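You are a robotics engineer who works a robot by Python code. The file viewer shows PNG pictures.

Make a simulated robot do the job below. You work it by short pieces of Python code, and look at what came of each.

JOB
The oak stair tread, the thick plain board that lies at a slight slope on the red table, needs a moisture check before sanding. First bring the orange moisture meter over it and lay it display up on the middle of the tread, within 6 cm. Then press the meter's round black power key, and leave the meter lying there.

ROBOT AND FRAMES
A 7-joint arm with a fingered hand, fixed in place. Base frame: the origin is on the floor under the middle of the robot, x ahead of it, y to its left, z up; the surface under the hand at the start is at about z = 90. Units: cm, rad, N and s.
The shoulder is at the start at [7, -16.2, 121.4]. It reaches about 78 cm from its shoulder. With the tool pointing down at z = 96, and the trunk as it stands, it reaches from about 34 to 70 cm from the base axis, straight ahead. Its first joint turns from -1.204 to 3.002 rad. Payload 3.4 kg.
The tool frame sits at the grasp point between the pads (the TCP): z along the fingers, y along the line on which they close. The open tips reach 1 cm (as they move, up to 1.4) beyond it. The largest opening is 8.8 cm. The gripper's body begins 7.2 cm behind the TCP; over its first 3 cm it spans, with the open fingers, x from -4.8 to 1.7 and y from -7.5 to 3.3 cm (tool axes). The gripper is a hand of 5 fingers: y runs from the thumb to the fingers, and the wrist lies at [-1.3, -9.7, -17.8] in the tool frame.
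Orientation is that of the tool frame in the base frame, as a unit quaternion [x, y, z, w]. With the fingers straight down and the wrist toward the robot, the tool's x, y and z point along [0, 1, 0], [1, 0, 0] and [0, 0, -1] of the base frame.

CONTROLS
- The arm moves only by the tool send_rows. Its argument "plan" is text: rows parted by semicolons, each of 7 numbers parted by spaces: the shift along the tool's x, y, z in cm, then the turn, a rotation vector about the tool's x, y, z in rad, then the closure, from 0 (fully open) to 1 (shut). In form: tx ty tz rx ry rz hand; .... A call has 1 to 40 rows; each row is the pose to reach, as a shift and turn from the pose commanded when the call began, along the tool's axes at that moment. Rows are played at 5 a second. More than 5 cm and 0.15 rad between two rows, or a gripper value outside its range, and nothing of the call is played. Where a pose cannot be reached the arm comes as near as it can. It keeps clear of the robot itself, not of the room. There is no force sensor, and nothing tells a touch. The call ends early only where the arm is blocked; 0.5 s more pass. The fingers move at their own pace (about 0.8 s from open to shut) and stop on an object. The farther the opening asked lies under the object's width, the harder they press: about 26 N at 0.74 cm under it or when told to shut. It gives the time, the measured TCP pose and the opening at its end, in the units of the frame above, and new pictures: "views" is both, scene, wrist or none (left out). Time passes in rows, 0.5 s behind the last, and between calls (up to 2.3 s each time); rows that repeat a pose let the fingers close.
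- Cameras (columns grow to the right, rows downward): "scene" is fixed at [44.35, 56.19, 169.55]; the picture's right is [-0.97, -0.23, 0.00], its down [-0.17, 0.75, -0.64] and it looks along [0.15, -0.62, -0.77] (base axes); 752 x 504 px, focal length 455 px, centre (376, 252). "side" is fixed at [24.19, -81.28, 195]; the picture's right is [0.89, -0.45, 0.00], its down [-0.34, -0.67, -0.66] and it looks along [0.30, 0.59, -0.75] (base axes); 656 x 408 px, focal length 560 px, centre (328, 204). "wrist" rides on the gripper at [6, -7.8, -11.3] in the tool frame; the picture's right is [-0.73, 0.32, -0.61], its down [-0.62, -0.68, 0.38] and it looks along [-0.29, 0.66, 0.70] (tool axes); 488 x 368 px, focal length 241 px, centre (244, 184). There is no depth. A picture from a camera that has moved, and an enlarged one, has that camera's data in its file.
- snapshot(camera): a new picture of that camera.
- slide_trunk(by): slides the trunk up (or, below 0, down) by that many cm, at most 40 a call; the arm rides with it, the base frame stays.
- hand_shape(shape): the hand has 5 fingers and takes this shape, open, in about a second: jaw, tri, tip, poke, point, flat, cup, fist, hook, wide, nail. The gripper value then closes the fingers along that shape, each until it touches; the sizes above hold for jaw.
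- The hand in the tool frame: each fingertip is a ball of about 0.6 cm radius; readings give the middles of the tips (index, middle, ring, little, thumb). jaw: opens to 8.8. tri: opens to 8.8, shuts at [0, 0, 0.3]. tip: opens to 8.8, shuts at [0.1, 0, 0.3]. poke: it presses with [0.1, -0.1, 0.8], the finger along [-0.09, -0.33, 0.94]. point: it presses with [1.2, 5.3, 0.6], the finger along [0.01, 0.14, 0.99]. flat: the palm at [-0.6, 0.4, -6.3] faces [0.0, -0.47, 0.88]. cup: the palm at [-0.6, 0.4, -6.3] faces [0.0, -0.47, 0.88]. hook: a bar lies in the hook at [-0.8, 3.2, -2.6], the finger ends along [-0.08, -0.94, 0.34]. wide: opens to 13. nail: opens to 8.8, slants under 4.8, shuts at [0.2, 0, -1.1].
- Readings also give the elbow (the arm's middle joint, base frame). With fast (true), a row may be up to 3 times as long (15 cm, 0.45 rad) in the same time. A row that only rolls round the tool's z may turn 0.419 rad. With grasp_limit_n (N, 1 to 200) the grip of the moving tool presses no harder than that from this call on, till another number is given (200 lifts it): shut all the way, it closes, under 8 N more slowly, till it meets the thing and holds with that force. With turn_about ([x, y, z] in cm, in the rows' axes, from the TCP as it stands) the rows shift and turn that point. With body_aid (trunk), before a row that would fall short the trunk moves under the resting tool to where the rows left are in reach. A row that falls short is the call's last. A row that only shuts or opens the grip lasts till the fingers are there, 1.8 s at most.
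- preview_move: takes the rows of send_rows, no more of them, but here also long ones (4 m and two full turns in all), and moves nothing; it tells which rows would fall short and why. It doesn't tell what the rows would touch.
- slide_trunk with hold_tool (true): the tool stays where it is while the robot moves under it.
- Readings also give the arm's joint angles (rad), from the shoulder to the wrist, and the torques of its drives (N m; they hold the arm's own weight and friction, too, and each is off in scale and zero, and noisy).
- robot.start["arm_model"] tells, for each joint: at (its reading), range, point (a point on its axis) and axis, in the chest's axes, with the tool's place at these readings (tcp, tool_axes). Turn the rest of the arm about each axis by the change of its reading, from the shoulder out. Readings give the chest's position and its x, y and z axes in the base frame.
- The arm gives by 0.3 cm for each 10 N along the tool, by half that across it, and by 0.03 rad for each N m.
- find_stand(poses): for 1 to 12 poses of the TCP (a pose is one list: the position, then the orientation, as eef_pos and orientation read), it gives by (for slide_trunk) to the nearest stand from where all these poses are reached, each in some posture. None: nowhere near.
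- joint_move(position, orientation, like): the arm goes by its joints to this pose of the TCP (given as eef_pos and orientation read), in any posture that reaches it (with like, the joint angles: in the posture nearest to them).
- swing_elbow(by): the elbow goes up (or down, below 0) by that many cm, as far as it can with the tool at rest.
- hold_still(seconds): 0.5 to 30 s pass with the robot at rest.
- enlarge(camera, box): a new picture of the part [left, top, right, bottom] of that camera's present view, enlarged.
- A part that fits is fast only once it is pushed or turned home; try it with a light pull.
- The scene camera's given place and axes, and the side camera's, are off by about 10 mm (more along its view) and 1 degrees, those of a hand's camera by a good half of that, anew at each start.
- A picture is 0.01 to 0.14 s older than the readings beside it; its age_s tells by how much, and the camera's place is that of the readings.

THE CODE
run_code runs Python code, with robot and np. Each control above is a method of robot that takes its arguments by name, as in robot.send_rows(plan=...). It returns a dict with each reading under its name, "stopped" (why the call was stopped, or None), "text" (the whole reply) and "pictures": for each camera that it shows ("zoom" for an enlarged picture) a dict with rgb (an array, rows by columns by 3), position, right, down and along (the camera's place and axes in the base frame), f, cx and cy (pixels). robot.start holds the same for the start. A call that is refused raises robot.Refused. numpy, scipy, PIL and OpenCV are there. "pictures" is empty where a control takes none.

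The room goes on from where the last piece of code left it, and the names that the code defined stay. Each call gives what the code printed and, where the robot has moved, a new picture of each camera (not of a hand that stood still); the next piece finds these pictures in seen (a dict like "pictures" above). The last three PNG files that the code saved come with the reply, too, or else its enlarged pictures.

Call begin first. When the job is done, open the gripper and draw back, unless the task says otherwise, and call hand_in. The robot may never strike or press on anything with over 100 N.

Request:
begin()

```text
The code runs in /workdir/runs/start0.
clock: 0.0
eef_pos: [47.35, -27.6, 117.9]
orientation: [0.707, 0.707, 0.0, -0.001]
grip_width: 8.76
shape: jaw
fingertips: [[0.52, 4.89, 0.23], [-0.94, 5.08, 0.29], [-2.35, 4.99, -0.04], [-3.57, 4.79, -1.52], [0.0, -5.02, 0.13]]
joint angles: [-0.26, 2.194, 0.384, 1.988, 1.716, -0.876, 0.759]
joint torques: [7.7, 7.69, 4.31, -1.87, -0.22, 0.39, 0.08]
elbow: [14.11, -40.55, 139.07]
trunk travel left (down, up): [-70.0, 24.0]
chest position: [-0.08, -0.14, 121.46]
chest axes: [[1.0, -0.0002, -0.0003], [0.0002, 1.0, 0.002], [0.0003, -0.002, 1.0]]
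at 0 s; pictures: scene, wrist, side
```

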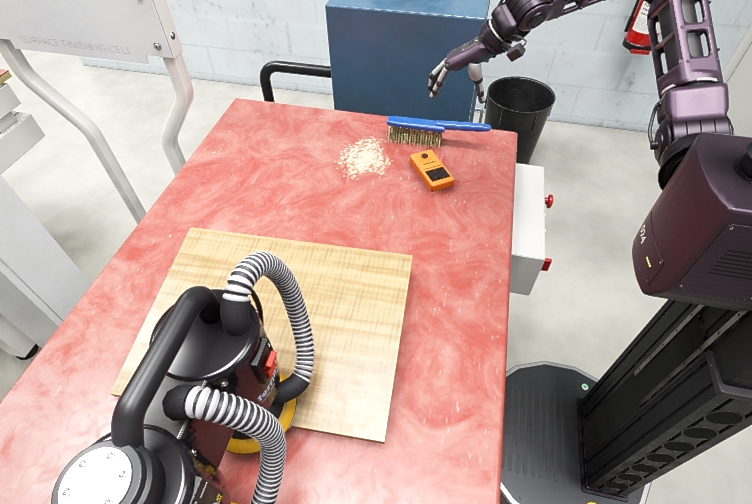

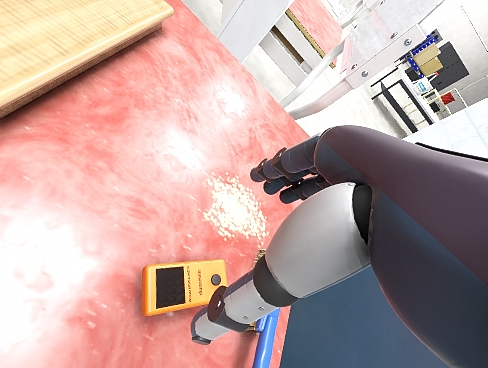

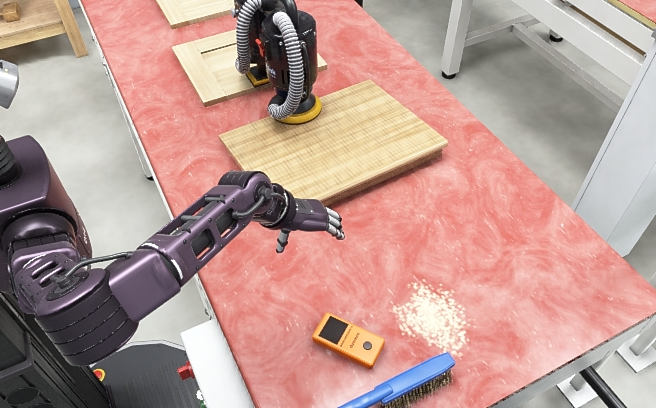

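```python
import numpy as np
from PIL import Image
print(robot.start.keys())
print(robot.start['arm_model'])
for k,p in robot.start['pictures'].items():
    print(k,{a:b for a,b in p.items() if a!='rgb'})
z1=robot.enlarge(camera='scene',box=[390,130,480,205])
z2=robot.enlarge(camera='side',box=[295,295,405,385])
z3=robot.enlarge(camera='side',box=[200,50,470,230])
for i,z in enumerate([z1,z2,z3]):
    p=z['pictures']['zoom']
    print({a:b for a,b in p.items() if a!='rgb'},p['rgb'].shape)
    Image.fromarray(p['rgb']).save(f'z{i}.png')
```

```text
dict_keys(['stopped', 'text', 'clock', 'eef_pos', 'orientation', 'grip_width', 'shape', 'fingertips', 'joint angles', 'joint torques', 'elbow', 'trunk travel left (down, up)', 'chest position', 'chest axes', 'pictures', 'arm_model'])
{'at': [-0.25953, 2.19475, 0.38467, 1.98845, 1.71583, -0.87546, 0.75974], 'range': [[-1.15192, 2.96706], [-0.40143, 2.56563], [-2.56563, 2.56563], [0.03491, 2.51327], [-2.86234, 2.86234], [-1.41372, 1.41372], [-3.00197, 3.00197]], 'point': [[6.96, -9.26, 0.02], [6.96, -15.92, 0.04], [8.35, -23.43, 5.28], [14.36, -40.33, 17.69], [22.81, -37.77, 17.75], [37.54, -28.37, 14.58], [40.85, -28.38, 10.19]], 'axis': [[0.0, -1.0, 0.002], [-0.9666, 0.0005, 0.2563], [0.1497, -0.8104, 0.5664], [-0.1699, 0.5432, 0.8222], [0.8296, 0.5292, -0.1782], [0.5509, -0.7235, 0.416], [0.6015, -0.0013, -0.7989]], 'slides': [False, False, False, False, False, False, False], 'tcp': [47.22, -27.15, -3.21], 'tool_axes': [[-0.001, 1.0, -0.0024], [1.0, 0.001, -0.0004], [-0.0004, -0.0024, -1.0]]}
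scene {'position': array([ 44.35,  56.19, 169.55]), 'right': array([-0.9738, -0.2276,  0.    ]), 'down': array([-0.1745,  0.7468, -0.6417]), 'along': array([ 0.146 , -0.6249, -0.7669]), 'f': 454.9, 'cx': 376.0, 'cy': 252.0, 'age_s': 0.124}
wrist {'position': array([ 39.55, -21.85, 129.4 ]), 'right': array([ 0.3245, -0.7259,  0.6064]), 'down': array([-0.6809, -0.6243, -0.3829]), 'along': array([ 0.6566, -0.2887, -0.6968]), 'f': 240.8, 'cx': 244.0, 'cy': 184.0, 'age_s': 0.125}
side {'position': array([ 24.19, -81.28, 195.  ]), 'right': array([ 0.8916, -0.4529,  0.    ]), 'down': array([-0.3413, -0.6719, -0.6573]), 'along': array([ 0.2977,  0.5861, -0.7536]), 'f': 560.5, 'cx': 328.0, 'cy': 204.0, 'age_s': 0.116}
{'position': array([ 44.35,  56.19, 169.55]), 'right': array([-0.9738, -0.2276,  0.    ]), 'down': array([-0.1745,  0.7468, -0.6417]), 'along': array([ 0.146 , -0.6249, -0.7669]), 'f': 3056.8, 'cx': -20.5, 'cy': 819.8, 'age_s': 0.124} (504, 752, 3)
{'position': array([ 24.19, -81.28, 195.  ]), 'right': array([ 0.8916, -0.4529,  0.    ]), 'down': array([-0.3413, -0.6719, -0.6573]), 'along': array([ 0.2977,  0.5861, -0.7536]), 'f': 2540.9, 'cx': 228.3, 'cy': -412.5, 'age_s': 0.116} (408, 656, 3)
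{'position': array([ 24.19, -81.28, 195.  ]), 'right': array([ 0.8916, -0.4529,  0.    ]), 'down': array([-0.3413, -0.6719, -0.6573]), 'along': array([ 0.2977,  0.5861, -0.7536]), 'f': 1270.4, 'cx': 312.1, 'cy': 349.1, 'age_s': 0.116} (408, 656, 3)
at 0 s; pictures: z0.png, z1.png, z2.png
```

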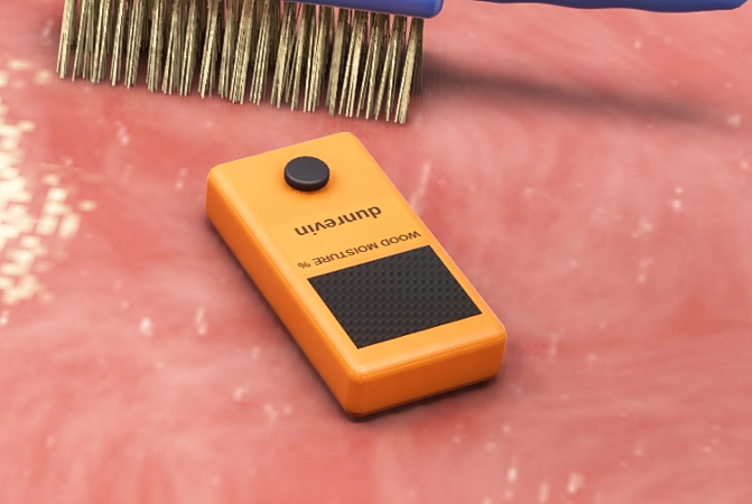

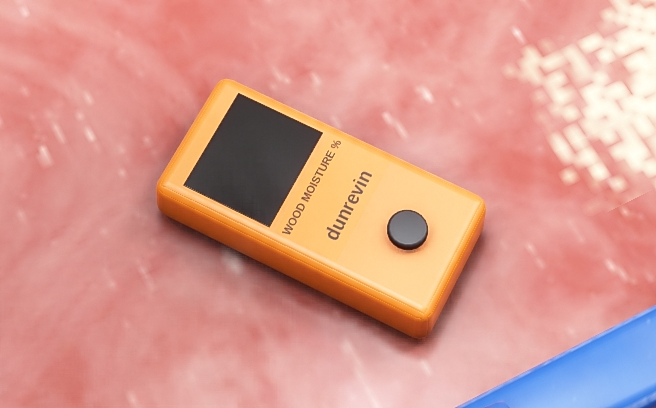

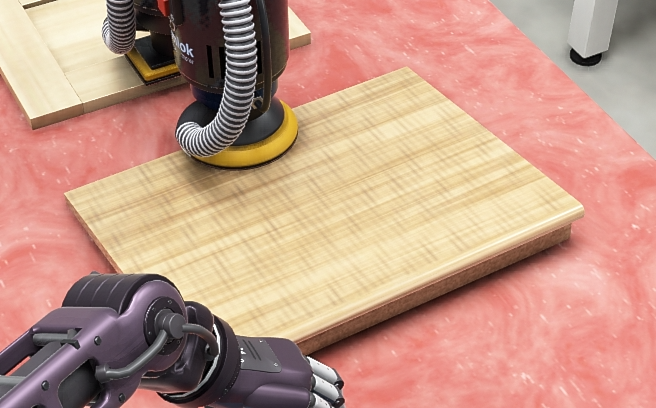

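```python
from scipy.spatial.transform import Rotation as R
P0=robot.start['pictures']
def ray(p,u,v):
    d=p['along']+p['right']*(u-p['cx'])/p['f']+p['down']*(v-p['cy'])/p['f']
    return np.array(p['position'],float),d/np.linalg.norm(d)
def tri(*obs):
    A=np.zeros((3,3));b=np.zeros(3);rs=[]
    for p,u,v in obs:
        o,d=ray(p,u,v);M=np.eye(3)-np.outer(d,d);A+=M;b+=M@o;rs.append((o,d))
    x=np.linalg.solve(A,b)
    return x.round(2),[round(float(np.linalg.norm(np.cross(x-o,d))),2) for o,d in rs]
def onz(p,u,v,z):
    o,d=ray(p,u,v);return (o+d*(z-o[2])/d[2]).round(2)
def proj(p,x):
    r=np.array(x)-p['position'];w=r@p['along']
    return np.array([p['cx']+p['f']*(r@p['right'])/w,p['cy']+p['f']*(r@p['down'])/w]).round(1)
a,b,c=[z['pictures']['zoom'] for z in (z1,z2,z3)]
print('key',tri((a,306,170),(b,407,228)))
print('disp',tri((a,306,279),(b,323,132)),tri((a,429,245),(b,269,227)),tri((a,482,313),(b,183,185)),tri((a,358,349),(b,238,93)))
print('tread',tri((P0['scene'],190,228),(c,584,208)),tri((P0['scene'],385,441),(c,65,194)),tri((P0['scene'],112,394),(c,407,67)))
z4=robot.enlarge(camera='scene',box=[90,200,440,460])
z5=robot.enlarge(camera='wrist',box=[120,230,260,340])
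for i,z in enumerate([z4,z5]):
    p=z['pictures']['zoom']
    Image.fromarray(p['rgb']).save(f'z{i}.png')
```

```text
key (array([ 53.87, -39.41,  95.  ]), [0.17, 0.17])
disp (array([ 52.92, -33.54,  94.58]), [0.21, 0.21]) (array([ 48.68, -36.52,  94.61]), [0.2, 0.2]) (array([ 46.25, -33.06,  94.62]), [0.22, 0.22]) (array([ 50.44, -30.1 ,  94.57]), [0.23, 0.23])
tread (array([99.44, -0.39, 97.15]), [0.35, 0.35]) (array([48.76, 32.66, 93.56]), [0.43, 0.43]) (array([96.93, 35.61, 93.36]), [0.71, 0.71])
at 0 s; pictures: z0.png, z1.png
```

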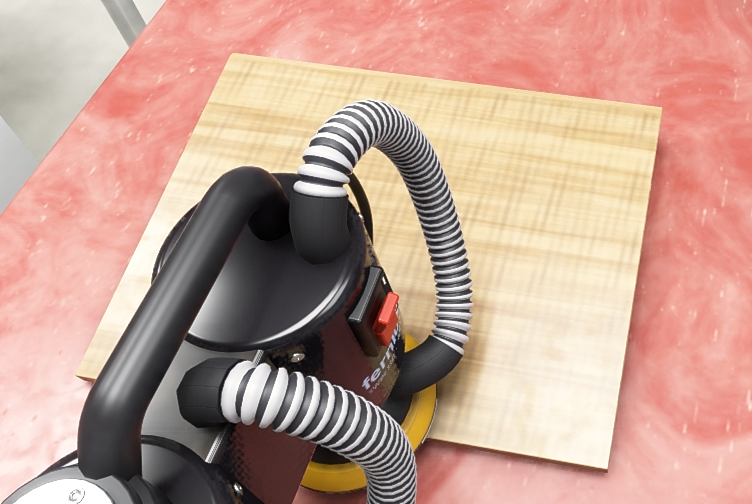

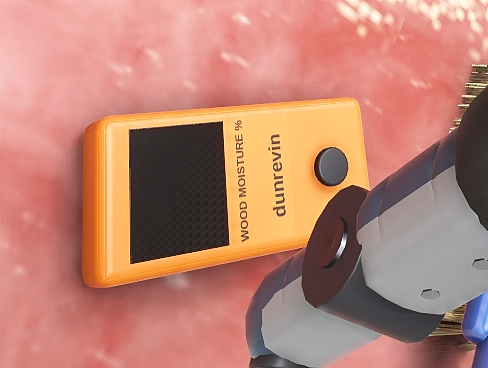

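```python
d=z4['pictures']['zoom'];w=z5['pictures']['zoom']
pts={'key':((306,170),(407,228),(332,166)),'d1':((306,279),(323,132),(223,121)),'d2':((429,245),(269,227),(229,246)),'d3':((482,313),(183,185),(131,264)),'d4':((358,349),(238,93),(130,129))}
for k,(p,q,r) in pts.items():
    print(k,tri((a,*p),(w,*r)),tri((b,*q),(w,*r)),tri((a,*p),(b,*q),(w,*r)))
print('tread',tri((d,231,54),(c,584,208)),tri((d,608,469),(c,65,194)),tri((d,77,376),(c,407,67)))
print('tread near corner',[onz(d,661,107,z) for z in (96,97,98)])
print('table corner',tri((P0['scene'],236,98),(P0['side'],656,313)))
print('wrist tread corner',tri((d,231,54),(P0['wrist'],173,10)))
z6=robot.enlarge(camera='side',box=[200,0,360,130])
z7=robot.enlarge(camera='side',box=[320,330,480,408])
z8=robot.enlarge(camera='scene',box=[330,90,530,210])
for i,z in enumerate([z6,z7,z8]):
    p=z['pictures']['zoom']
    Image.fromarray(p['rgb']).save(f'z{i}.png')
```

```text
key (array([ 53.25, -39.2 ,  94.75]), [0.53, 0.53]) (array([ 53.59, -39.24,  94.24]), [0.65, 0.65]) (array([ 53.55, -39.32,  94.7 ]), [0.3, 0.55, 0.8])
d1 (array([ 52.32, -33.49,  94.28]), [0.46, 0.46]) (array([ 52.62, -33.42,  94.04]), [0.65, 0.65]) (array([ 52.6 , -33.49,  94.36]), [0.19, 0.58, 0.74])
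d2 (array([ 48.06, -36.2 ,  94.6 ]), [0.44, 0.44]) (array([ 48.38, -36.34,  94.08]), [0.62, 0.62]) (array([ 48.37, -36.4 ,  94.43]), [0.2, 0.56, 0.72])
d3 (array([ 45.67, -32.75,  94.7 ]), [0.37, 0.37]) (array([ 45.97, -32.89,  94.22]), [0.58, 0.58]) (array([ 45.96, -32.95,  94.51]), [0.14, 0.53, 0.64])
d4 (array([ 49.87, -30.02,  94.38]), [0.38, 0.38]) (array([ 50.17, -29.98,  94.15]), [0.6, 0.6]) (array([ 50.15, -30.04,  94.42]), [0.13, 0.55, 0.65])
tread (array([99.41, -0.42, 97.18]), [0.35, 0.35]) (array([48.79, 32.78, 93.45]), [0.43, 0.43]) (array([97.04, 35.67, 93.36]), [0.62, 0.62])
tread near corner [array([50.8 , -4.61, 96.  ]), array([50.72, -3.78, 97.  ]), array([50.63, -2.95, 98.  ])]
table corner (array([115.04, -58.52,  90.66]), [1.3, 1.3])
wrist tread corner (array([99.37, -0.76, 95.9 ]), [0.5, 0.5])
at 0 s; pictures: z0.png, z1.png, z2.png
```

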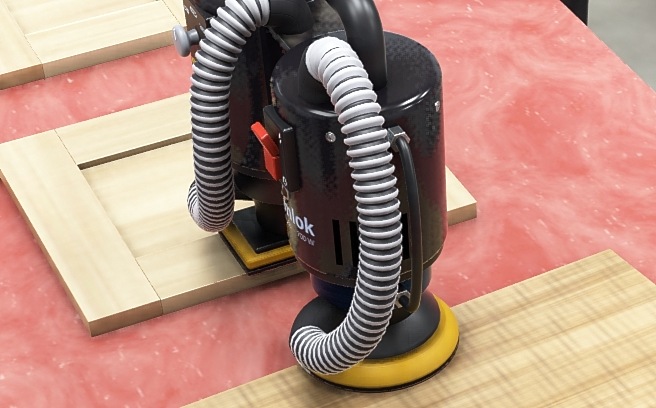

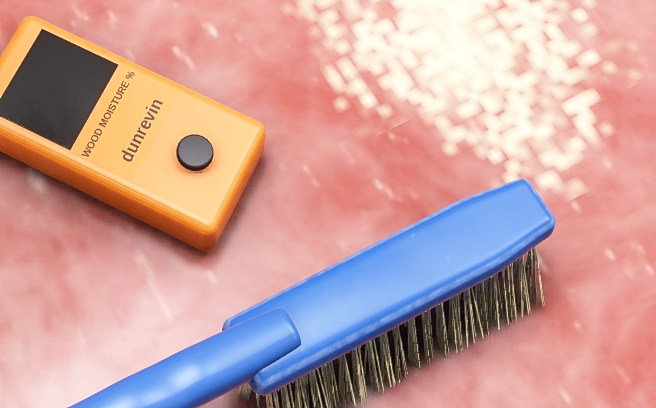

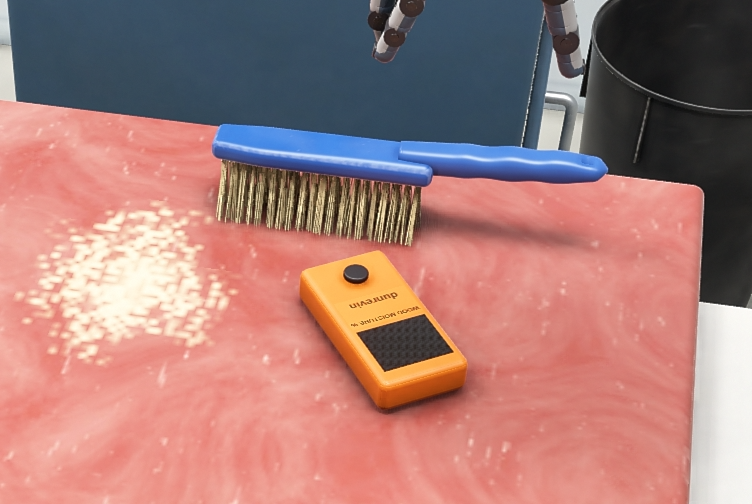

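```python
e=z6['pictures']['zoom']; f7=z7['pictures']['zoom']; f8=z8['pictures']['zoom']
print('hose top',tri((d,321,188),(e,322,56)))
print('hose bottom',tri((d,449,347),(e,305,338)))
print('switch',tri((d,391,296),(e,258,126)))
# hose curve: match by epipolar
hs=[(321,188),(325,155),(345,125),(375,113),(405,130),(430,175),(447,235),(454,290),(449,340)]
he=np.array([(322,56),(338,62),(355,100),(368,150),(378,200),(380,250),(372,300),(355,340),(330,360),(308,352),(305,338)],float)
hed=np.concatenate([np.linspace(he[i],he[i+1],20) for i in range(len(he)-1)])
for p in hs:
    rs=[tri((d,*p),(e,*q)) for q in hed]
    es=np.array([r[1][0] for r in rs])
    idx=[i for i in range(len(es)) if es[i]<=es[max(0,i-8):i+9].min() and es[i]<1.5]
    print(p,[(rs[i][0].tolist(),es[i]) for i in idx[::2]])
print('brush',tri((f8,222,126),(f7,555,225)),tri((f8,430,170),(f7,222,322)))
print('meter corners')
for p,q in [((208,172),(486,203)),((348,131),(430,318)),((506,330),(157,188)),((356,378),(228,79))]:
    print(tri((a,*p),(b,*q)))
print('bottom',tri((a,356,418),(w,82,130)))
def Q(Rm): return R.from_matrix(Rm).as_quat().tolist()
R0=np.array([[0,1,0],[1,0,0],[0,0,-1.]]).T
for pos in ([74,16,97],[71,14.5,97],[69.5,13.5,97]):
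  for tilt in (0,10,20,30):
    Rm=R.from_euler('z',25,degrees=True).as_matrix()@R0@R.from_euler('x',-tilt,degrees=True).as_matrix()
    r=robot.find_stand(poses=[list(pos)+Q(Rm)])
    print(pos,tilt,Rm[:,2].round(2),r['text'])
```

```text
hose top (array([ 67.57,  30.16, 124.72]), [0.14, 0.14])
hose bottom (array([ 63.27,  28.47, 100.69]), [0.39, 0.39])
switch (array([ 63.  ,  33.19, 118.38]), [0.15, 0.15])
(321, 188) [([67.57, 30.16, 124.72], np.float64(0.14)), ([69.44, 27.9, 120.74], np.float64(0.02))]
(325, 155) [([67.85, 28.24, 125.39], np.float64(0.0))]
(345, 125) [([66.95, 26.59, 126.61], np.float64(0.01)), ([67.63, 25.72, 125.36], np.float64(0.01))]
(375, 113) [([65.58, 25.68, 127.42], np.float64(0.41))]
(405, 130) [([64.64, 25.79, 126.95], np.float64(1.47))]
(430, 175) [([66.3, 19.31, 111.4], np.float64(0.03))]
(447, 235) [([65.03, 21.01, 105.38], np.float64(0.01))]
(454, 290) [([63.84, 24.01, 101.74], np.float64(0.0))]
(449, 340) [([63.39, 27.63, 99.92], np.float64(0.12)), ([63.38, 27.66, 99.98], np.float64(0.12))]
brush (array([ 65.86, -50.96,  97.37]), [0.18, 0.18]) (array([ 50.15, -48.23,  97.86]), [0.09, 0.09])
meter corners
(array([ 57.73, -39.57,  94.12]), [0.21, 0.21])
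(array([ 52.81, -43.14,  94.3 ]), [0.25, 0.25])
(array([ 45.25, -32.57,  94.39]), [0.19, 0.19])
(array([ 50.39, -29.03,  94.13]), [0.31, 0.31])
bottom (array([ 49.5 , -28.79,  92.14]), [0.42, 0.42])
[74, 16, 97] 0 [ 0.  0. -1.] by: None
[74, 16, 97] 10 [ 0.16  0.07 -0.98] by: None
[74, 16, 97] 20 [ 0.31  0.14 -0.94] by: None
[74, 16, 97] 30 [ 0.45  0.21 -0.87] by: None
[71, 14.5, 97] 0 [ 0.  0. -1.] by: None
[71, 14.5, 97] 10 [ 0.16  0.07 -0.98] by: None
[71, 14.5, 97] 20 [ 0.31  0.14 -0.94] by: None
[71, 14.5, 97] 30 [ 0.45  0.21 -0.87] by: -10.0
[69.5, 13.5, 97] 0 [ 0.  0. -1.] by: None
[69.5, 13.5, 97] 10 [ 0.16  0.07 -0.98] by: None
[69.5, 13.5, 97] 20 [ 0.31  0.14 -0.94] by: -10.0
[69.5, 13.5, 97] 30 [ 0.45  0.21 -0.87] by: -10.0
at 0 s; pictures: scene, wrist, side
```

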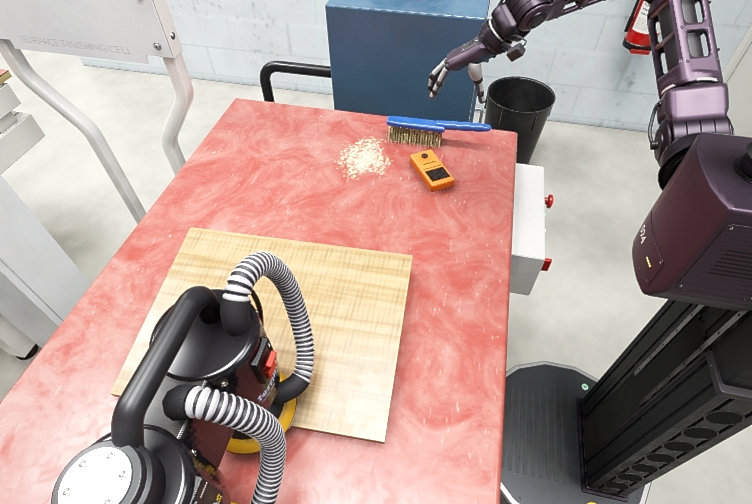

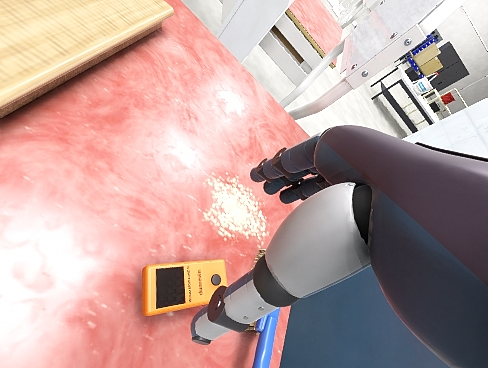

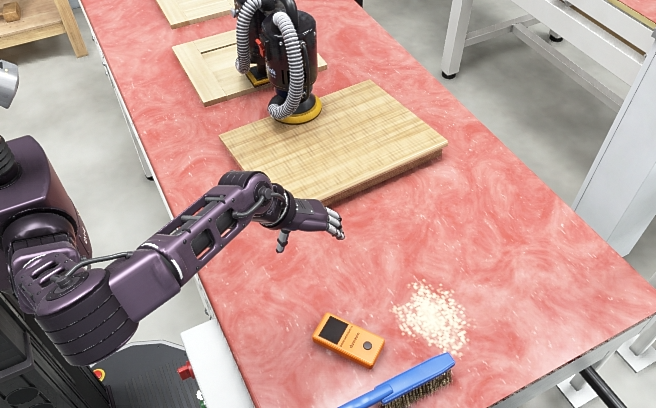

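```python
from scipy.optimize import least_squares
AM=robot.start['arm_model']
q_at=np.array(AM['at']);PT=np.array(AM['point']);AX=np.array(AM['axis']);AX/=np.linalg.norm(AX,axis=1)[:,None]
RNG=np.array(AM['range']);T0=np.array(AM['tcp']);TA=R.from_matrix(np.array(AM['tool_axes']).T).as_matrix()
def fk(q,chest=np.array([-0.08,-0.14,121.46])):
    Rm=np.eye(3);t=np.zeros(3);ps=[]
    for i in range(7):
        ps.append(Rm@PT[i]+t+chest)
        Ri=R.from_rotvec(AX[i]*(q[i]-q_at[i])).as_matrix()
        t=t+Rm@(PT[i]-Ri@PT[i]);Rm=Rm@Ri
    return Rm@T0+t+chest,Rm@TA,np.array(ps)
for q4 in (0.035,0.2,0.4,0.6,0.8,1.0):
    q=q_at.copy();q[3]=q4;p,Rm,ps=fk(q);print(q4,np.linalg.norm(ps[5]-ps[1]).round(2))
def ori(az,th,ph,n=None):
    # az: azimuth of meter long axis (tool x_h); th lean about y; ph lean about x
    xh=np.array([np.cos(np.radians(az)),np.sin(np.radians(az)),0]);z=np.array([0,0,-1.]);y=np.cross(z,xh)
    B=np.stack([xh,y,z],1)
    M=B@R.from_euler('x',-ph,degrees=True).as_matrix()@R.from_euler('y',th,degrees=True).as_matrix()
    if n is not None:
        n=np.array(n)/np.linalg.norm(n);v=np.cross([0,0,1],n);M=R.from_rotvec(v/np.linalg.norm(v)*np.arccos(n[2])).as_matrix()@M
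    return M
N=[-0.005,0.102,1]
W=np.array([-1.3,-9.7,-17.8])
for th,ph in ((30,8),(35,8),(40,10)):
  for az in (55,65,75):
    for pos in ([70,12,97.2],[71,12.5,97.2],[72,13.5,97.1]):
        M=ori(az,th,ph,N);wp=pos+M@W
        r=robot.find_stand(poses=[list(pos)+Q(M)])
        print(th,ph,az,pos,wp.round(1),np.linalg.norm(wp[:2]-[6.9,-16.1]).round(1),r['text'])
  M=ori(125,th,ph);print('pick',robot.find_stand(poses=[[51.8,-36.5,93.5]+Q(M)])['text'])
```

```text
0.035 57.09
0.2 57.29
0.4 57.0
0.6 56.16
0.8 54.75
1.0 52.81
30 8 55 [70, 12, 97.2] [ 54.6  11.8 110.5] 55.3 by: None
30 8 55 [71, 12.5, 97.2] [ 55.6  12.3 110.5] 56.4 by: None
30 8 55 [72, 13.5, 97.1] [ 56.6  13.3 110.4] 57.8 by: None
30 8 65 [70, 12, 97.2] [ 55.1   9.2 110.8] 54.5 by: None
30 8 65 [71, 12.5, 97.2] [ 56.1   9.7 110.8] 55.6 by: None
30 8 65 [72, 13.5, 97.1] [ 57.1  10.7 110.7] 56.9 by: None
30 8 75 [70, 12, 97.2] [ 56.1   6.7 111. ] 54.2 by: -10.0
30 8 75 [71, 12.5, 97.2] [ 57.1   7.2 111. ] 55.3 by: None
30 8 75 [72, 13.5, 97.1] [ 58.1   8.2 110.9] 56.7 by: None
pick by: -10.0
35 8 55 [70, 12, 97.2] [ 54.   10.6 109.7] 54.2 by: -10.0
35 8 55 [71, 12.5, 97.2] [ 55.   11.1 109.7] 55.3 by: None
35 8 55 [72, 13.5, 97.1] [ 56.   12.1 109.6] 56.7 by: None
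35 8 65 [70, 12, 97.2] [ 54.7   7.9 110. ] 53.5 by: -10.0
35 8 65 [71, 12.5, 97.2] [ 55.7   8.4 110. ] 54.6 by: None
35 8 65 [72, 13.5, 97.1] [ 56.7   9.4 109.9] 56.0 by: None
35 8 75 [70, 12, 97.2] [ 55.9   5.4 110.2] 53.5 by: -10.0
35 8 75 [71, 12.5, 97.2] [ 56.9   5.9 110.2] 54.6 by: None
35 8 75 [72, 13.5, 97.1] [ 57.9   6.9 110.1] 55.9 by: None
pick by: None
40 10 55 [70, 12, 97.2] [ 53.2   9.7 108.3] 53.0 by: -10.0
40 10 55 [71, 12.5, 97.2] [ 54.2  10.2 108.3] 54.1 by: -10.0
40 10 55 [72, 13.5, 97.1] [ 55.2  11.2 108.2] 55.4 by: None
40 10 65 [70, 12, 97.2] [ 54.    6.8 108.6] 52.4 by: -10.0
40 10 65 [71, 12.5, 97.2] [ 55.    7.3 108.6] 53.5 by: -10.0
40 10 65 [72, 13.5, 97.1] [ 56.    8.3 108.5] 54.9 by: None
40 10 75 [70, 12, 97.2] [ 55.4   4.2 108.9] 52.5 by: -10.0
40 10 75 [71, 12.5, 97.2] [ 56.4   4.7 108.9] 53.6 by: -10.0
40 10 75 [72, 13.5, 97.1] [ 57.4   5.7 108.8] 55.0 by: None
pick by: None
at 0 s; pictures: scene, wrist, side
```

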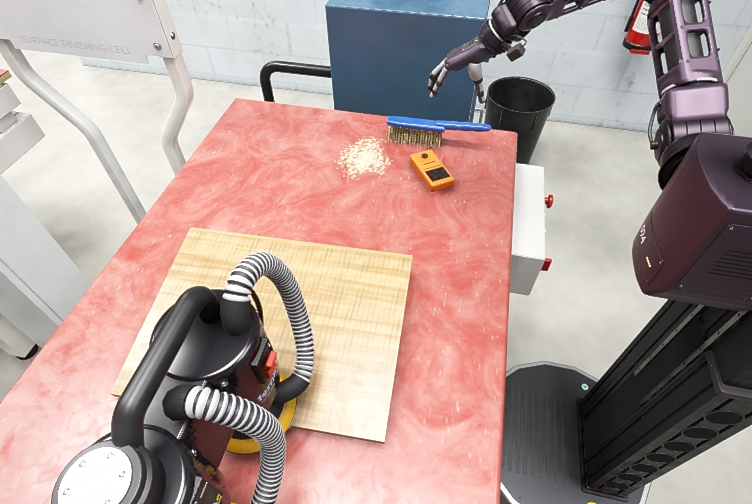

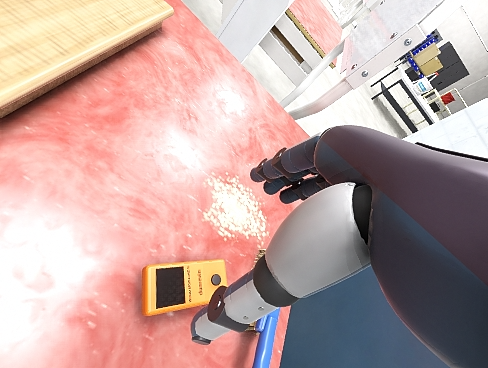

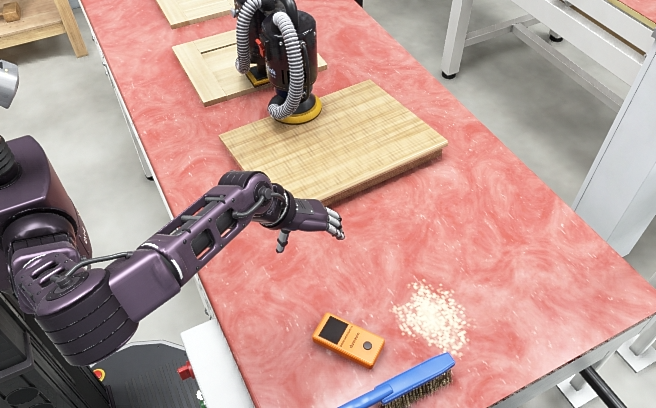

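```python
def ik(pos,M,q0,chestz=121.46,w=0.02):
    ch=np.array([-0.08,-0.14,chestz])
    def f(q):
        p,Rm,_=fk(q,ch)
        return np.concatenate([p-pos,20*R.from_matrix(Rm@M.T).as_rotvec(),w*(q-q0)])
    s=least_squares(f,np.clip(q0,RNG[:,0]+.01,RNG[:,1]-.01),bounds=(RNG[:,0],RNG[:,1]))
    return s.x,np.linalg.norm(s.fun[:6])
rng=np.random.default_rng(0)
def iks(pos,M,chestz,n=12):
    out=[]
    for i in range(n):
        q0=RNG[:,0]+rng.random(7)*(RNG[:,1]-RNG[:,0]) if i else q_at
        q,er=ik(np.array(pos),M,q0,chestz)
        if er<0.1: out.append((np.min([q-RNG[:,0],RNG[:,1]-q]).round(2),q.round(2),fk(q,np.array([-0.08,-0.14,chestz]))[2][3].round(0)))
    return sorted(out,key=lambda t:-t[0])
for cz in (121.5,111.5):
    print(cz,'pick')
    for o in iks([51.8,-36.5,93.5],ori(125,30,8),cz,16): print(o)
print('place')
for o in iks([71,12.5,97.2],ori(72,30,8,N),111.5,16): print(o)
state=robot.start
def cur():
    return np.array(state['eef_pos']),R.from_quat(state['orientation']).as_matrix()
def row(p0,M0,p,M,g):
    t=M0.T@(np.array(p)-p0);r=R.from_matrix(M0.T@M).as_rotvec()
    return ' '.join(f'{x:.4f}' for x in [*t,*r,g])
p0,M0=cur()
print(robot.preview_move(plan=row(p0,M0,[51.8,-36.5,105],ori(125,30,8),0)+';'+row(p0,M0,[51.8,-36.5,93.5],ori(125,30,8),0))['text'])
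print(robot.preview_move(plan=row(p0,M0,[60,0,108],ori(72,30,8),0)+';'+row(p0,M0,[71,12.5,108],ori(72,30,8,N),0)+';'+row(p0,M0,[72,13.5,108],ori(72,30,8,N),0)+';'+row(p0,M0,[73,14.5,108],ori(72,30,8,N),0))['text'])
```

```text
121.5 pick
(np.float64(0.0), array([ 1.52,  0.85, -2.57,  0.6 ,  0.33,  1.31,  1.76]), array([ 28., -38., 118.]))
(np.float64(0.0), array([ 1.51,  0.86, -2.51,  0.6 , -2.86, -1.31, -1.37]), array([ 28., -38., 118.]))
(np.float64(0.0), array([ 1.04,  0.92, -1.03,  0.6 ,  2.25, -1.41, -1.03]), array([ 25., -39., 112.]))
(np.float64(0.0), array([ 1.04,  0.92, -1.03,  0.6 ,  2.25, -1.41, -1.03]), array([ 25., -39., 112.]))
(np.float64(0.0), array([ 1.04,  0.92, -1.03,  0.6 ,  2.25, -1.41, -1.03]), array([ 25., -39., 112.]))
(np.float64(0.0), array([ 1.04,  0.92, -1.02,  0.6 , -0.89,  1.41,  2.12]), array([ 25., -39., 112.]))
111.5 pick
(np.float64(0.09), array([ 1.55,  1.09, -1.77,  0.84, -0.49,  1.33,  2.21]), array([ 24., -42., 111.]))
(np.float64(0.0), array([ 1.29,  1.08, -1.23,  0.84,  2.34, -1.41, -0.81]), array([ 23., -42., 108.]))
(np.float64(0.0), array([ 1.88,  0.97, -2.57,  0.84,  0.08,  1.28,  1.97]), array([ 25., -41., 115.]))
(np.float64(0.0), array([ 1.29,  1.08, -1.23,  0.84,  2.34, -1.41, -0.81]), array([ 23., -42., 108.]))
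(np.float64(0.0), array([ 1.29,  1.08, -1.23,  0.84, -0.81,  1.41,  2.33]), array([ 23., -42., 108.]))
place
(np.float64(0.28), array([ 1.54, -0.12, -1.53,  0.72,  0.83, -0.93,  1.48]), array([ 37., -10., 111.]))
(np.float64(0.26), array([ 1.68, -0.14, -1.9 ,  0.72,  1.13, -0.8 ,  1.6 ]), array([ 37.,  -9., 114.]))
(np.float64(0.26), array([ 1.68, -0.14, -1.9 ,  0.72, -2.01,  0.8 , -1.54]), array([ 37.,  -9., 114.]))
(np.float64(0.25), array([ 1.72, -0.16, -2.02,  0.72, -1.9 ,  0.75, -1.52]), array([ 37.,  -9., 115.]))
(np.float64(0.25), array([ 1.71, -0.15, -2.01,  0.72,  1.23, -0.76,  1.62]), array([ 37.,  -9., 115.]))
(np.float64(0.24), array([ 1.4 , -0.16, -1.11,  0.72,  0.49, -1.04,  1.32]), array([ 37.,  -9., 108.]))
(np.float64(0.23), array([ 1.74, -0.17, -2.1 ,  0.72,  1.3 , -0.72,  1.64]), array([ 37.,  -8., 115.]))
(np.float64(0.15), array([ 1.28, -0.26, -0.67,  0.72,  0.13, -1.1 ,  1.12]), array([ 36.,  -7., 105.]))
(np.float64(0.0), array([ 1.2 , -0.4 , -0.22,  0.72, -0.24, -1.09,  0.9 ]), array([ 34.,  -3., 104.]))
(np.float64(0.0), array([ 1.2 , -0.4 , -0.22,  0.72, -0.24, -1.09,  0.9 ]), array([ 34.,  -3., 104.]))
would fall short: row 1, 2 (row 1: joint 1, 5 at its end (1 is at the shoulder); short by 1.3 cm and 0.07 rad; another posture of the arm reaches the last pose; with body_aid the robot looks for a place from which the rows are in reach)
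fingertips at the last pose, as now bent (base frame): [[55.4, -33.2, 94.4], [56.2, -34.0, 93.7], [57.1, -35.1, 93.2], [57.9, -36.9, 93.9], [47.7, -39.2, 92.9]]
would fall short: row 1, 2, 3, 4 (row 1: joint 1, 2 at its end (1 is at the shoulder); short by 4.3 cm and 0.087 rad; no clear posture reaches the last pose from here; with body_aid the robot looks for a place from which the rows are in reach)
fingertips at the last pose, as now bent (base frame): [[77.6, 13.7, 109.0], [77.5, 12.5, 108.4], [77.1, 11.1, 108.1], [76.2, 9.5, 109.0], [68.2, 16.1, 107.2]]
at 0 s; pictures: scene, wrist, side
```

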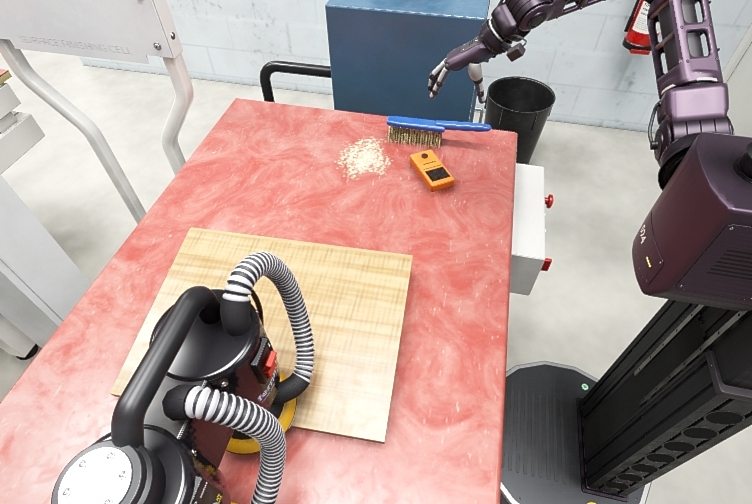

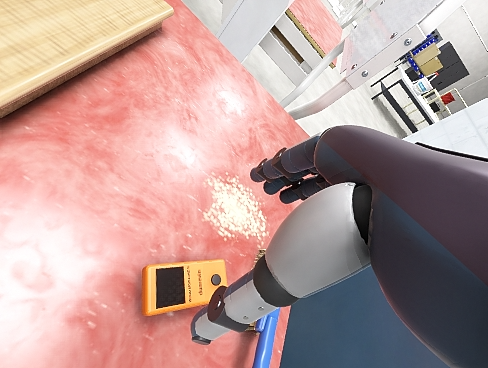

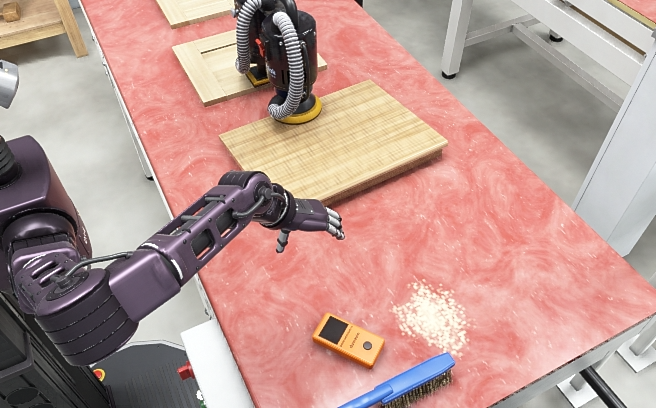

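```python
from scipy.optimize import minimize
def best(pos,M,cz,q0):
    ch=np.array([-0.08,-0.14,cz]);pos=np.array(pos)
    def f(q):
        p,Rm,_=fk(q,ch)
        m=np.minimum(q-RNG[:,0],RNG[:,1]-q)
        return np.concatenate([10*(p-pos),200*R.from_matrix(Rm@M.T).as_rotvec(),0.5*np.exp(-m/0.15)])
    s=least_squares(f,q0)
    q=s.x
    return q,np.minimum(q-RNG[:,0],RNG[:,1]-q).min(),np.linalg.norm(s.fun[:6])/10,fk(q,ch)[2][3]
for th,ph in ((25,10),(28,10),(30,8),(30,12),(33,10)):
  for cz in (115,111,107):
    for q0 in ([1.55,1.09,-1.77,.84,2.65,-1.33,-.93],[1.55,1.09,-1.77,.84,-.49,1.33,2.21]):
        q,m,er,el=best([51.6,-36.2,93.5],ori(125,th,ph),cz,np.array(q0))
        print(th,ph,cz,q.round(2),round(m,3),round(er,2),el.round(0))
print('knob',tri((P0['scene'],547,264),(P0['side'],186,372)),tri((P0['scene'],549,200),(P0['side'],186,372)))
print('table edge',onz(P0['scene'],510,260,92),onz(P0['scene'],500,500,92),onz(P0['side'],215,320,92))
```

```text
25 10 115 [ 1.36  1.15 -1.55  0.98  2.53 -1.18 -0.96] 0.233 0.0 [ 22. -43. 112.]
25 10 115 [ 1.66  1.12 -2.08  0.98 -0.29  1.11  2.03] 0.299 0.0 [ 23. -43. 115.]
25 10 111 [ 1.54  1.18 -1.69  1.02  2.56 -1.2  -0.9 ] 0.21 0.0 [ 21. -43. 110.]
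25 10 111 [ 1.79  1.14 -2.13  1.02 -0.34  1.15  2.12] 0.266 0.0 [ 22. -43. 113.]
25 10 107 [ 1.73  1.18 -1.84  1.04  2.59 -1.24 -0.85] 0.176 0.0 [ 21. -44. 109.]
25 10 107 [ 1.92  1.14 -2.18  1.04 -0.36  1.19  2.2 ] 0.22 0.0 [ 22. -43. 111.]
28 10 115 [ 1.37  1.11 -1.58  0.9   2.59 -1.25 -0.98] 0.168 0.0 [ 23. -43. 112.]
28 10 115 [ 1.65  1.08 -2.13  0.9  -0.2   1.19  2.01] 0.226 0.0 [ 24. -42. 115.]
28 10 111 [ 1.53  1.14 -1.7   0.95  2.61 -1.26 -0.91] 0.149 0.0 [ 22. -43. 110.]
28 10 111 [ 1.78  1.1  -2.17  0.95 -0.25  1.21  2.1 ] 0.201 0.0 [ 23. -43. 113.]
28 10 107 [ 1.71  1.15 -1.84  0.96  2.64 -1.3  -0.86] 0.118 0.0 [ 22. -43. 108.]
28 10 107 [ 1.91  1.1  -2.22  0.96 -0.28  1.25  2.17] 0.161 0.0 [ 22. -43. 111.]
30 8 115 [ 1.41  1.08 -1.66  0.83  2.63 -1.29 -0.97] 0.12 0.0 [ 24. -42. 112.]
30 8 115 [ 1.65  1.04 -2.17  0.83 -0.17  1.24  2.03] 0.169 0.0 [ 25. -41. 115.]
30 8 111 [ 1.57  1.1  -1.78  0.88  2.65 -1.31 -0.91] 0.102 0.0 [ 23. -42. 111.]
30 8 111 [ 1.78  1.06 -2.22  0.88 -0.21  1.27  2.11] 0.146 0.0 [ 24. -42. 113.]
30 8 107 [ 1.74  1.11 -1.9   0.9   2.68 -1.34 -0.85] 0.07 0.0 [ 23. -42. 109.]
30 8 107 [ 1.91  1.06 -2.26  0.9  -0.24  1.31  2.18] 0.107 0.0 [ 23. -42. 111.]
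30 12 115 [ 1.33  1.1  -1.53  0.84  2.63 -1.29 -1.01] 0.122 0.0 [ 23. -42. 111.]
30 12 115 [ 1.62  1.06 -2.14  0.84 -0.12  1.24  1.96] 0.175 0.0 [ 24. -42. 114.]
30 12 111 [ 1.48  1.13 -1.64  0.9   2.64 -1.3  -0.94] 0.11 0.0 [ 23. -43. 109.]
30 12 111 [ 1.75  1.09 -2.18  0.9  -0.17  1.25  2.05] 0.16 0.0 [ 23. -42. 112.]
30 12 107 [ 1.65  1.14 -1.77  0.92  2.67 -1.33 -0.88] 0.084 0.0 [ 22. -43. 108.]
30 12 107 [ 1.88  1.09 -2.23  0.92 -0.2   1.29  2.13] 0.127 0.0 [ 23. -42. 110.]
33 10 115 [ 1.37  1.04 -1.63  0.74  2.68 -1.37 -1.01] 0.046 0.0 [ 25. -41. 111.]
33 10 115 [ 1.6   1.   -2.19  0.74 -0.07  1.33  1.99] 0.085 0.0 [ 26. -41. 114.]
33 10 111 [ 1.52  1.08 -1.73  0.8   2.7  -1.38 -0.94] 0.038 0.0 [ 24. -42. 110.]
33 10 111 [ 1.74  1.03 -2.23  0.8  -0.11  1.34  2.07] 0.077 0.0 [ 25. -41. 112.]
33 10 107 [ 1.67  1.09 -1.84  0.83  2.72 -1.4  -0.88] 0.013 0.0 [ 24. -42. 108.]
33 10 107 [ 1.87  1.04 -2.28  0.83 -0.14  1.37  2.14] 0.047 0.0 [ 24. -42. 110.]
knob (array([ 19.84, -21.47,  81.49]), [0.72, 0.72]) (array([ 21.72, -29.07,  95.33]), [0.74, 0.74])
table edge [ 30.01 -11.46  92.  ] [29.45 36.76 92.  ] [ 29.67 -18.95  92.  ]
at 0 s; pictures: none, as the robot has not moved
```

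```python
from scipy.spatial.transform import Slerp
def path(pa,Ma,pb,Mb,n):
    s=Slerp([0,1],R.from_matrix([Ma,Mb]))
    return [(np.array(pa)*(1-t)+np.array(pb)*t,s(t).as_matrix()) for t in np.linspace(0,1,n+1)[1:]]
for q0 in ([1.37,1.09,-1.6,.84,2.63,-1.29,-1.],[1.63,1.05,-2.15,.84,-.15,1.24,2.0]):
    q=np.array(q0)
    pp=path([51.6,-36.2,93.5],ori(125,30,10),[51.6,-36.2,105],ori(125,30,10),3)+path([51.6,-36.2,105],ori(125,30,10),[58,-5,105],ori(72,30,10),10)+path([58,-5,105],ori(72,30,10),[71,12.5,100],ori(72,30,10,N),5)
    for p,M in pp:
        q,er=ik(p,M,q,113,w=0.3);print(p.round(0),q.round(2),round(er,2),fk(q,np.array([0,-.14,113]))[2][3].round(0))
    print()
```

```text
[ 52. -36.  97.] [ 1.52  1.13 -1.6   0.9   2.56 -1.34 -0.86] 0.0 [ 23. -43. 112.]
[ 52. -36. 101.] [ 1.61  1.13 -1.6   0.91  2.52 -1.39 -0.78] 0.0 [ 23. -43. 114.]
[ 52. -36. 105.] [ 1.84  1.11 -1.86  0.89  2.64 -1.41 -0.77] 0.03 [ 23. -43. 117.]
[ 52. -33. 105.] [ 1.88  1.18 -1.88  1.14  2.57 -1.2  -0.6 ] 0.01 [ 21. -44. 117.]
[ 53. -30. 105.] [ 1.93  1.21 -1.91  1.34  2.49 -1.   -0.42] 0.0 [ 20. -44. 117.]
[ 54. -27. 105.] [ 1.98  1.22 -1.96  1.5   2.37 -0.83 -0.21] 0.0 [ 19. -44. 117.]
[ 54. -24. 105.] [ 2.05  1.2  -2.04  1.64  2.21 -0.67  0.06] 0.01 [ 20. -44. 118.]
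[ 55. -21. 105.] [ 2.13  1.14 -2.15  1.75  1.99 -0.53  0.4 ] 0.01 [ 21. -43. 120.]
[ 55. -17. 105.] [ 2.19  1.06 -2.23  1.84  1.65 -0.45  0.86] 0.02 [ 22. -42. 122.]
[ 56. -14. 105.] [ 2.14  0.99 -2.15  1.9   1.27 -0.52  1.33] 0.01 [ 24. -41. 122.]
[ 57. -11. 105.] [ 2.08  0.9  -2.07  1.94  1.05 -0.66  1.66] 0.01 [ 26. -39. 122.]
[ 57.  -8. 105.] [ 2.04  0.79 -2.02  1.96  0.93 -0.8   1.89] 0.0 [ 28. -36. 123.]
[ 58.  -5. 105.] [ 2.02  0.67 -1.99  1.94  0.88 -0.94  2.06] 0.0 [ 31. -33. 123.]
[ 61.  -2. 104.] [ 1.97  0.52 -1.98  1.79  0.88 -0.94  2.06] 0.0 [ 33. -29. 123.]
[ 63.   2. 103.] [ 1.92  0.38 -1.97  1.61  0.9  -0.92  2.03] 0.0 [ 35. -25. 122.]
[ 66.   6. 102.] [ 1.87  0.23 -1.97  1.4   0.95 -0.89  1.97] 0.0 [ 37. -21. 121.]
[ 68.   9. 101.] [ 1.8   0.07 -1.96  1.14  1.01 -0.85  1.86] 0.0 [ 37. -16. 119.]
[ 71.  12. 100.] [ 1.71 -0.13 -1.92  0.77  1.11 -0.8   1.64] 0.01 [ 37.  -9. 116.]

[ 52. -36.  97.] [ 1.81  1.08 -2.18  0.9  -0.24  1.28  2.13] 0.0 [ 23. -42. 115.]
[ 52. -36. 101.] [ 1.91  1.09 -2.19  0.91 -0.28  1.32  2.21] 0.0 [ 23. -42. 117.]
[ 52. -36. 105.] [ 2.    1.07 -2.19  0.89 -0.31  1.38  2.28] 0.0 [ 23. -42. 118.]
[ 52. -33. 105.] [ 2.08  1.14 -2.22  1.14 -0.38  1.15  2.44] 0.01 [ 21. -43. 119.]
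[ 53. -30. 105.] [ 2.16  1.16 -2.26  1.34 -0.46  0.94  2.61] 0.0 [ 20. -44. 119.]
[ 54. -27. 105.] [ 2.23  1.16 -2.33  1.5  -0.54  0.75  2.79] 0.0 [ 19. -43. 120.]
[ 54. -24. 105.] [ 2.32  1.11 -2.45  1.64 -0.63  0.55  2.99] 0.01 [ 20. -43. 122.]
[ 55. -21. 105.] [ 2.37  1.   -2.57  1.7  -0.51  0.38  3.  ] 1.13 [ 21. -41. 124.]
[ 55. -17. 105.] [ 2.33  0.93 -2.57  1.72 -0.42  0.25  3.  ] 2.75 [ 23. -40. 125.]
[ 56. -14. 105.] [ 2.3   0.86 -2.57  1.77 -0.32  0.09  3.  ] 4.14 [ 25. -38. 126.]
[ 57. -11. 105.] [ 2.4   0.69 -2.57  1.95  0.86 -0.37  2.08] 0.04 [ 25. -35. 130.]
[ 57.  -8. 105.] [ 2.34  0.61 -2.47  1.96  0.83 -0.54  2.24] 0.0 [ 27. -32. 130.]
[ 58.  -5. 105.] [ 2.3   0.49 -2.4   1.94  0.85 -0.68  2.36] 0.0 [ 29. -29. 130.]
[ 61.  -2. 104.] [ 2.23  0.36 -2.37  1.79  0.9  -0.67  2.36] 0.0 [ 32. -25. 130.]
[ 63.   2. 103.] [ 2.16  0.22 -2.36  1.61  0.98 -0.65  2.3 ] 0.0 [ 34. -21. 128.]
[ 66.   6. 102.] [ 2.08  0.09 -2.35  1.4   1.09 -0.64  2.2 ] 0.0 [ 35. -17. 126.]
[ 68.   9. 101.] [ 1.98 -0.04 -2.32  1.14  1.24 -0.64  2.01] 0.01 [ 36. -13. 123.]
[ 71.  12. 100.] [ 1.82 -0.19 -2.25  0.77  1.39 -0.67  1.71] 0.01 [ 36.  -8. 119.]
at 0 s; pictures: none, as the robot has not moved
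```

```python
LOG=[]
def upd(r,show=True):
    global state
    state=r
    if show: print('stopped',r['stopped'],'pos',r['eef_pos'],'w',r['grip_width'],'q',np.round(r['joint angles'],2),'chest',r['chest position'][2],'elbow',r['elbow'])
    return r
upd(robot.slide_trunk(by=13))
MP=ori(125,30,10)
r=upd(robot.joint_move(position=[51.6,-36.2,113],orientation=Q(MP),like=[1.4,1.09,-1.65,.84,2.63,-1.29,-.97]))
print(r['text'])
```

```text
stopped None pos [47.36, -27.72, 131.0] w 8.76 q [-0.26  2.19  0.38  1.99  1.72 -0.87  0.76] chest 134.41 elbow [14.66, -40.44, 151.96]
stopped None pos [51.6, -36.12, 112.97] w 8.74 q [ 1.34  1.11 -1.51  0.9   2.55 -1.28 -0.93] chest 134.06 elbow [22.71, -42.47, 130.68]
clock: 6.1
eef_pos: [51.6, -36.12, 112.97]
orientation: [0.425, 0.863, 0.192, -0.191]
grip_width: 8.74
shape: jaw
fingertips: [[0.52, 4.89, 0.23], [-0.94, 5.08, 0.29], [-2.35, 4.99, -0.04], [-3.57, 4.79, -1.52], [0.0, -5.02, 0.13]]
joint angles: [1.342, 1.112, -1.508, 0.897, 2.553, -1.281, -0.934]
joint torques: [10.95, 2.98, 3.95, 0.17, 0.45, 0.08, 0.06]
elbow: [22.71, -42.47, 130.68]
trunk travel left (down, up): [-83.0, 11.0]
chest position: [0.09, -0.48, 134.06]
chest axes: [[1.0, 0.0, -0.0007], [0.0, 1.0, 0.0025], [0.0007, -0.0025, 1.0]]
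at 6 s; pictures: scene, wrist, side
```

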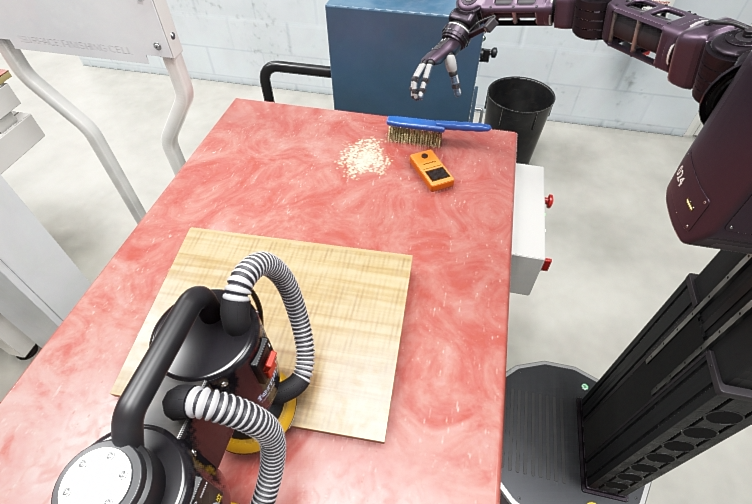

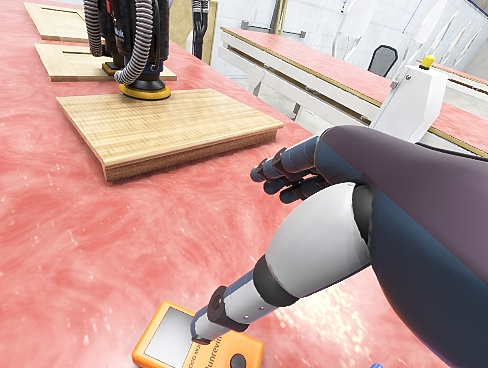

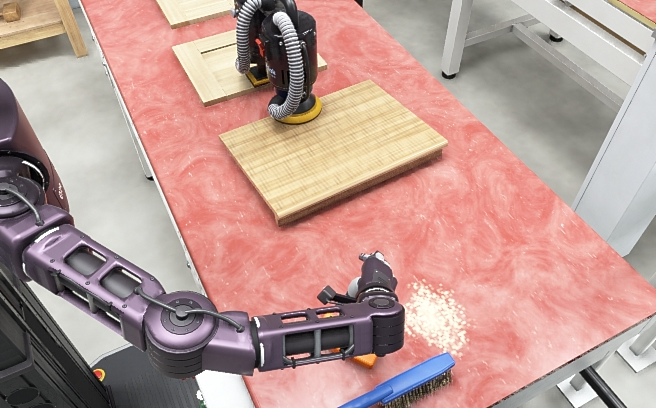

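```python
def zoom(cam,box,name=None):
    p=robot.enlarge(camera=cam,box=box)['pictures']['zoom']
    if name: Image.fromarray(p['rgb']).save(name)
    return p
S1=state
w1=zoom('wrist',[120,270,270,368],'z0.png')
w1t=zoom('wrist',[45,50,295,200],'z1.png')
s1=zoom('scene',[390,35,490,110],'z2.png')
def tips(st):
    M=R.from_quat(st['orientation']).as_matrix();return np.array(st['eef_pos'])+np.array(st['fingertips'])@M.T
print([proj(s1,t) for t in tips(S1)])
print([proj(f8,t) for t in tips(robot.start)])
print([proj(seen['wrist'],t) for t in tips(S1)])
```

```text
[array([242.3, 458.5]), array([215.9, 461.2]), array([198. , 451.1]), array([185.1, 405.1]), array([491.1, 440.3])]
[array([380.3,  78.7]), array([380.8,  64.8]), array([386.8,  46. ]), array([396.3,  10.3]), array([565.1,  95. ])]
[array([256.4, 174.2]), array([270., 185.]), array([285.3, 195.5]), array([310.4, 200.5]), array([205.7, 315.9])]
at 6 s; pictures: z0.png, z1.png, z2.png
```

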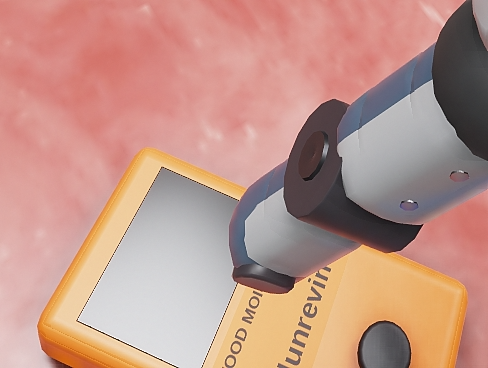

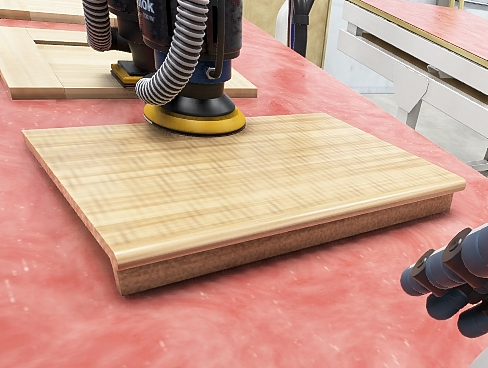

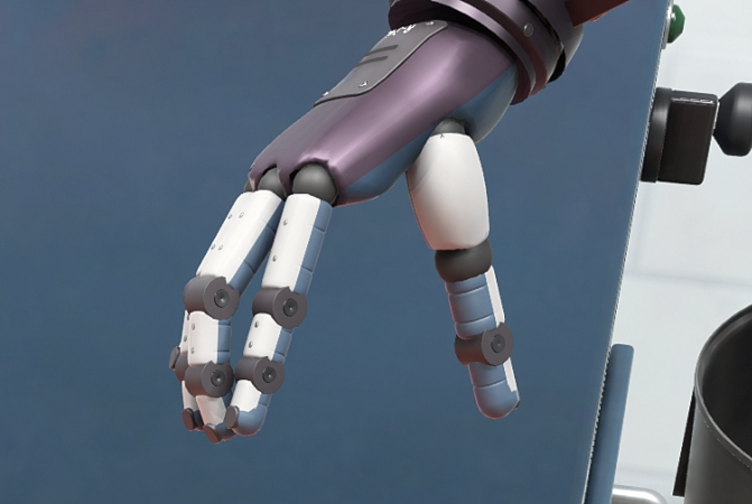

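```python
c1=zoom('side',[205,65,465,235],'z0.png')
c1h=zoom('side',[335,235,415,305])
Image.fromarray(c1h['rgb']).save('c1h.png')
upd(robot.slide_trunk(by=-9))
S2=state
w2=zoom('wrist',[90,220,290,368],'z1.png')
w2t=zoom('wrist',[45,20,295,200],'z2.png')
```

```text
stopped None pos [51.59, -36.12, 104.0] w 8.74 q [ 1.34  1.11 -1.52  0.89  2.56 -1.28 -0.94] chest 125.2 elbow [23.07, -42.84, 121.78]
at 8 s; pictures: scene, wrist, side, c1h.png, z1.png, z2.png
```

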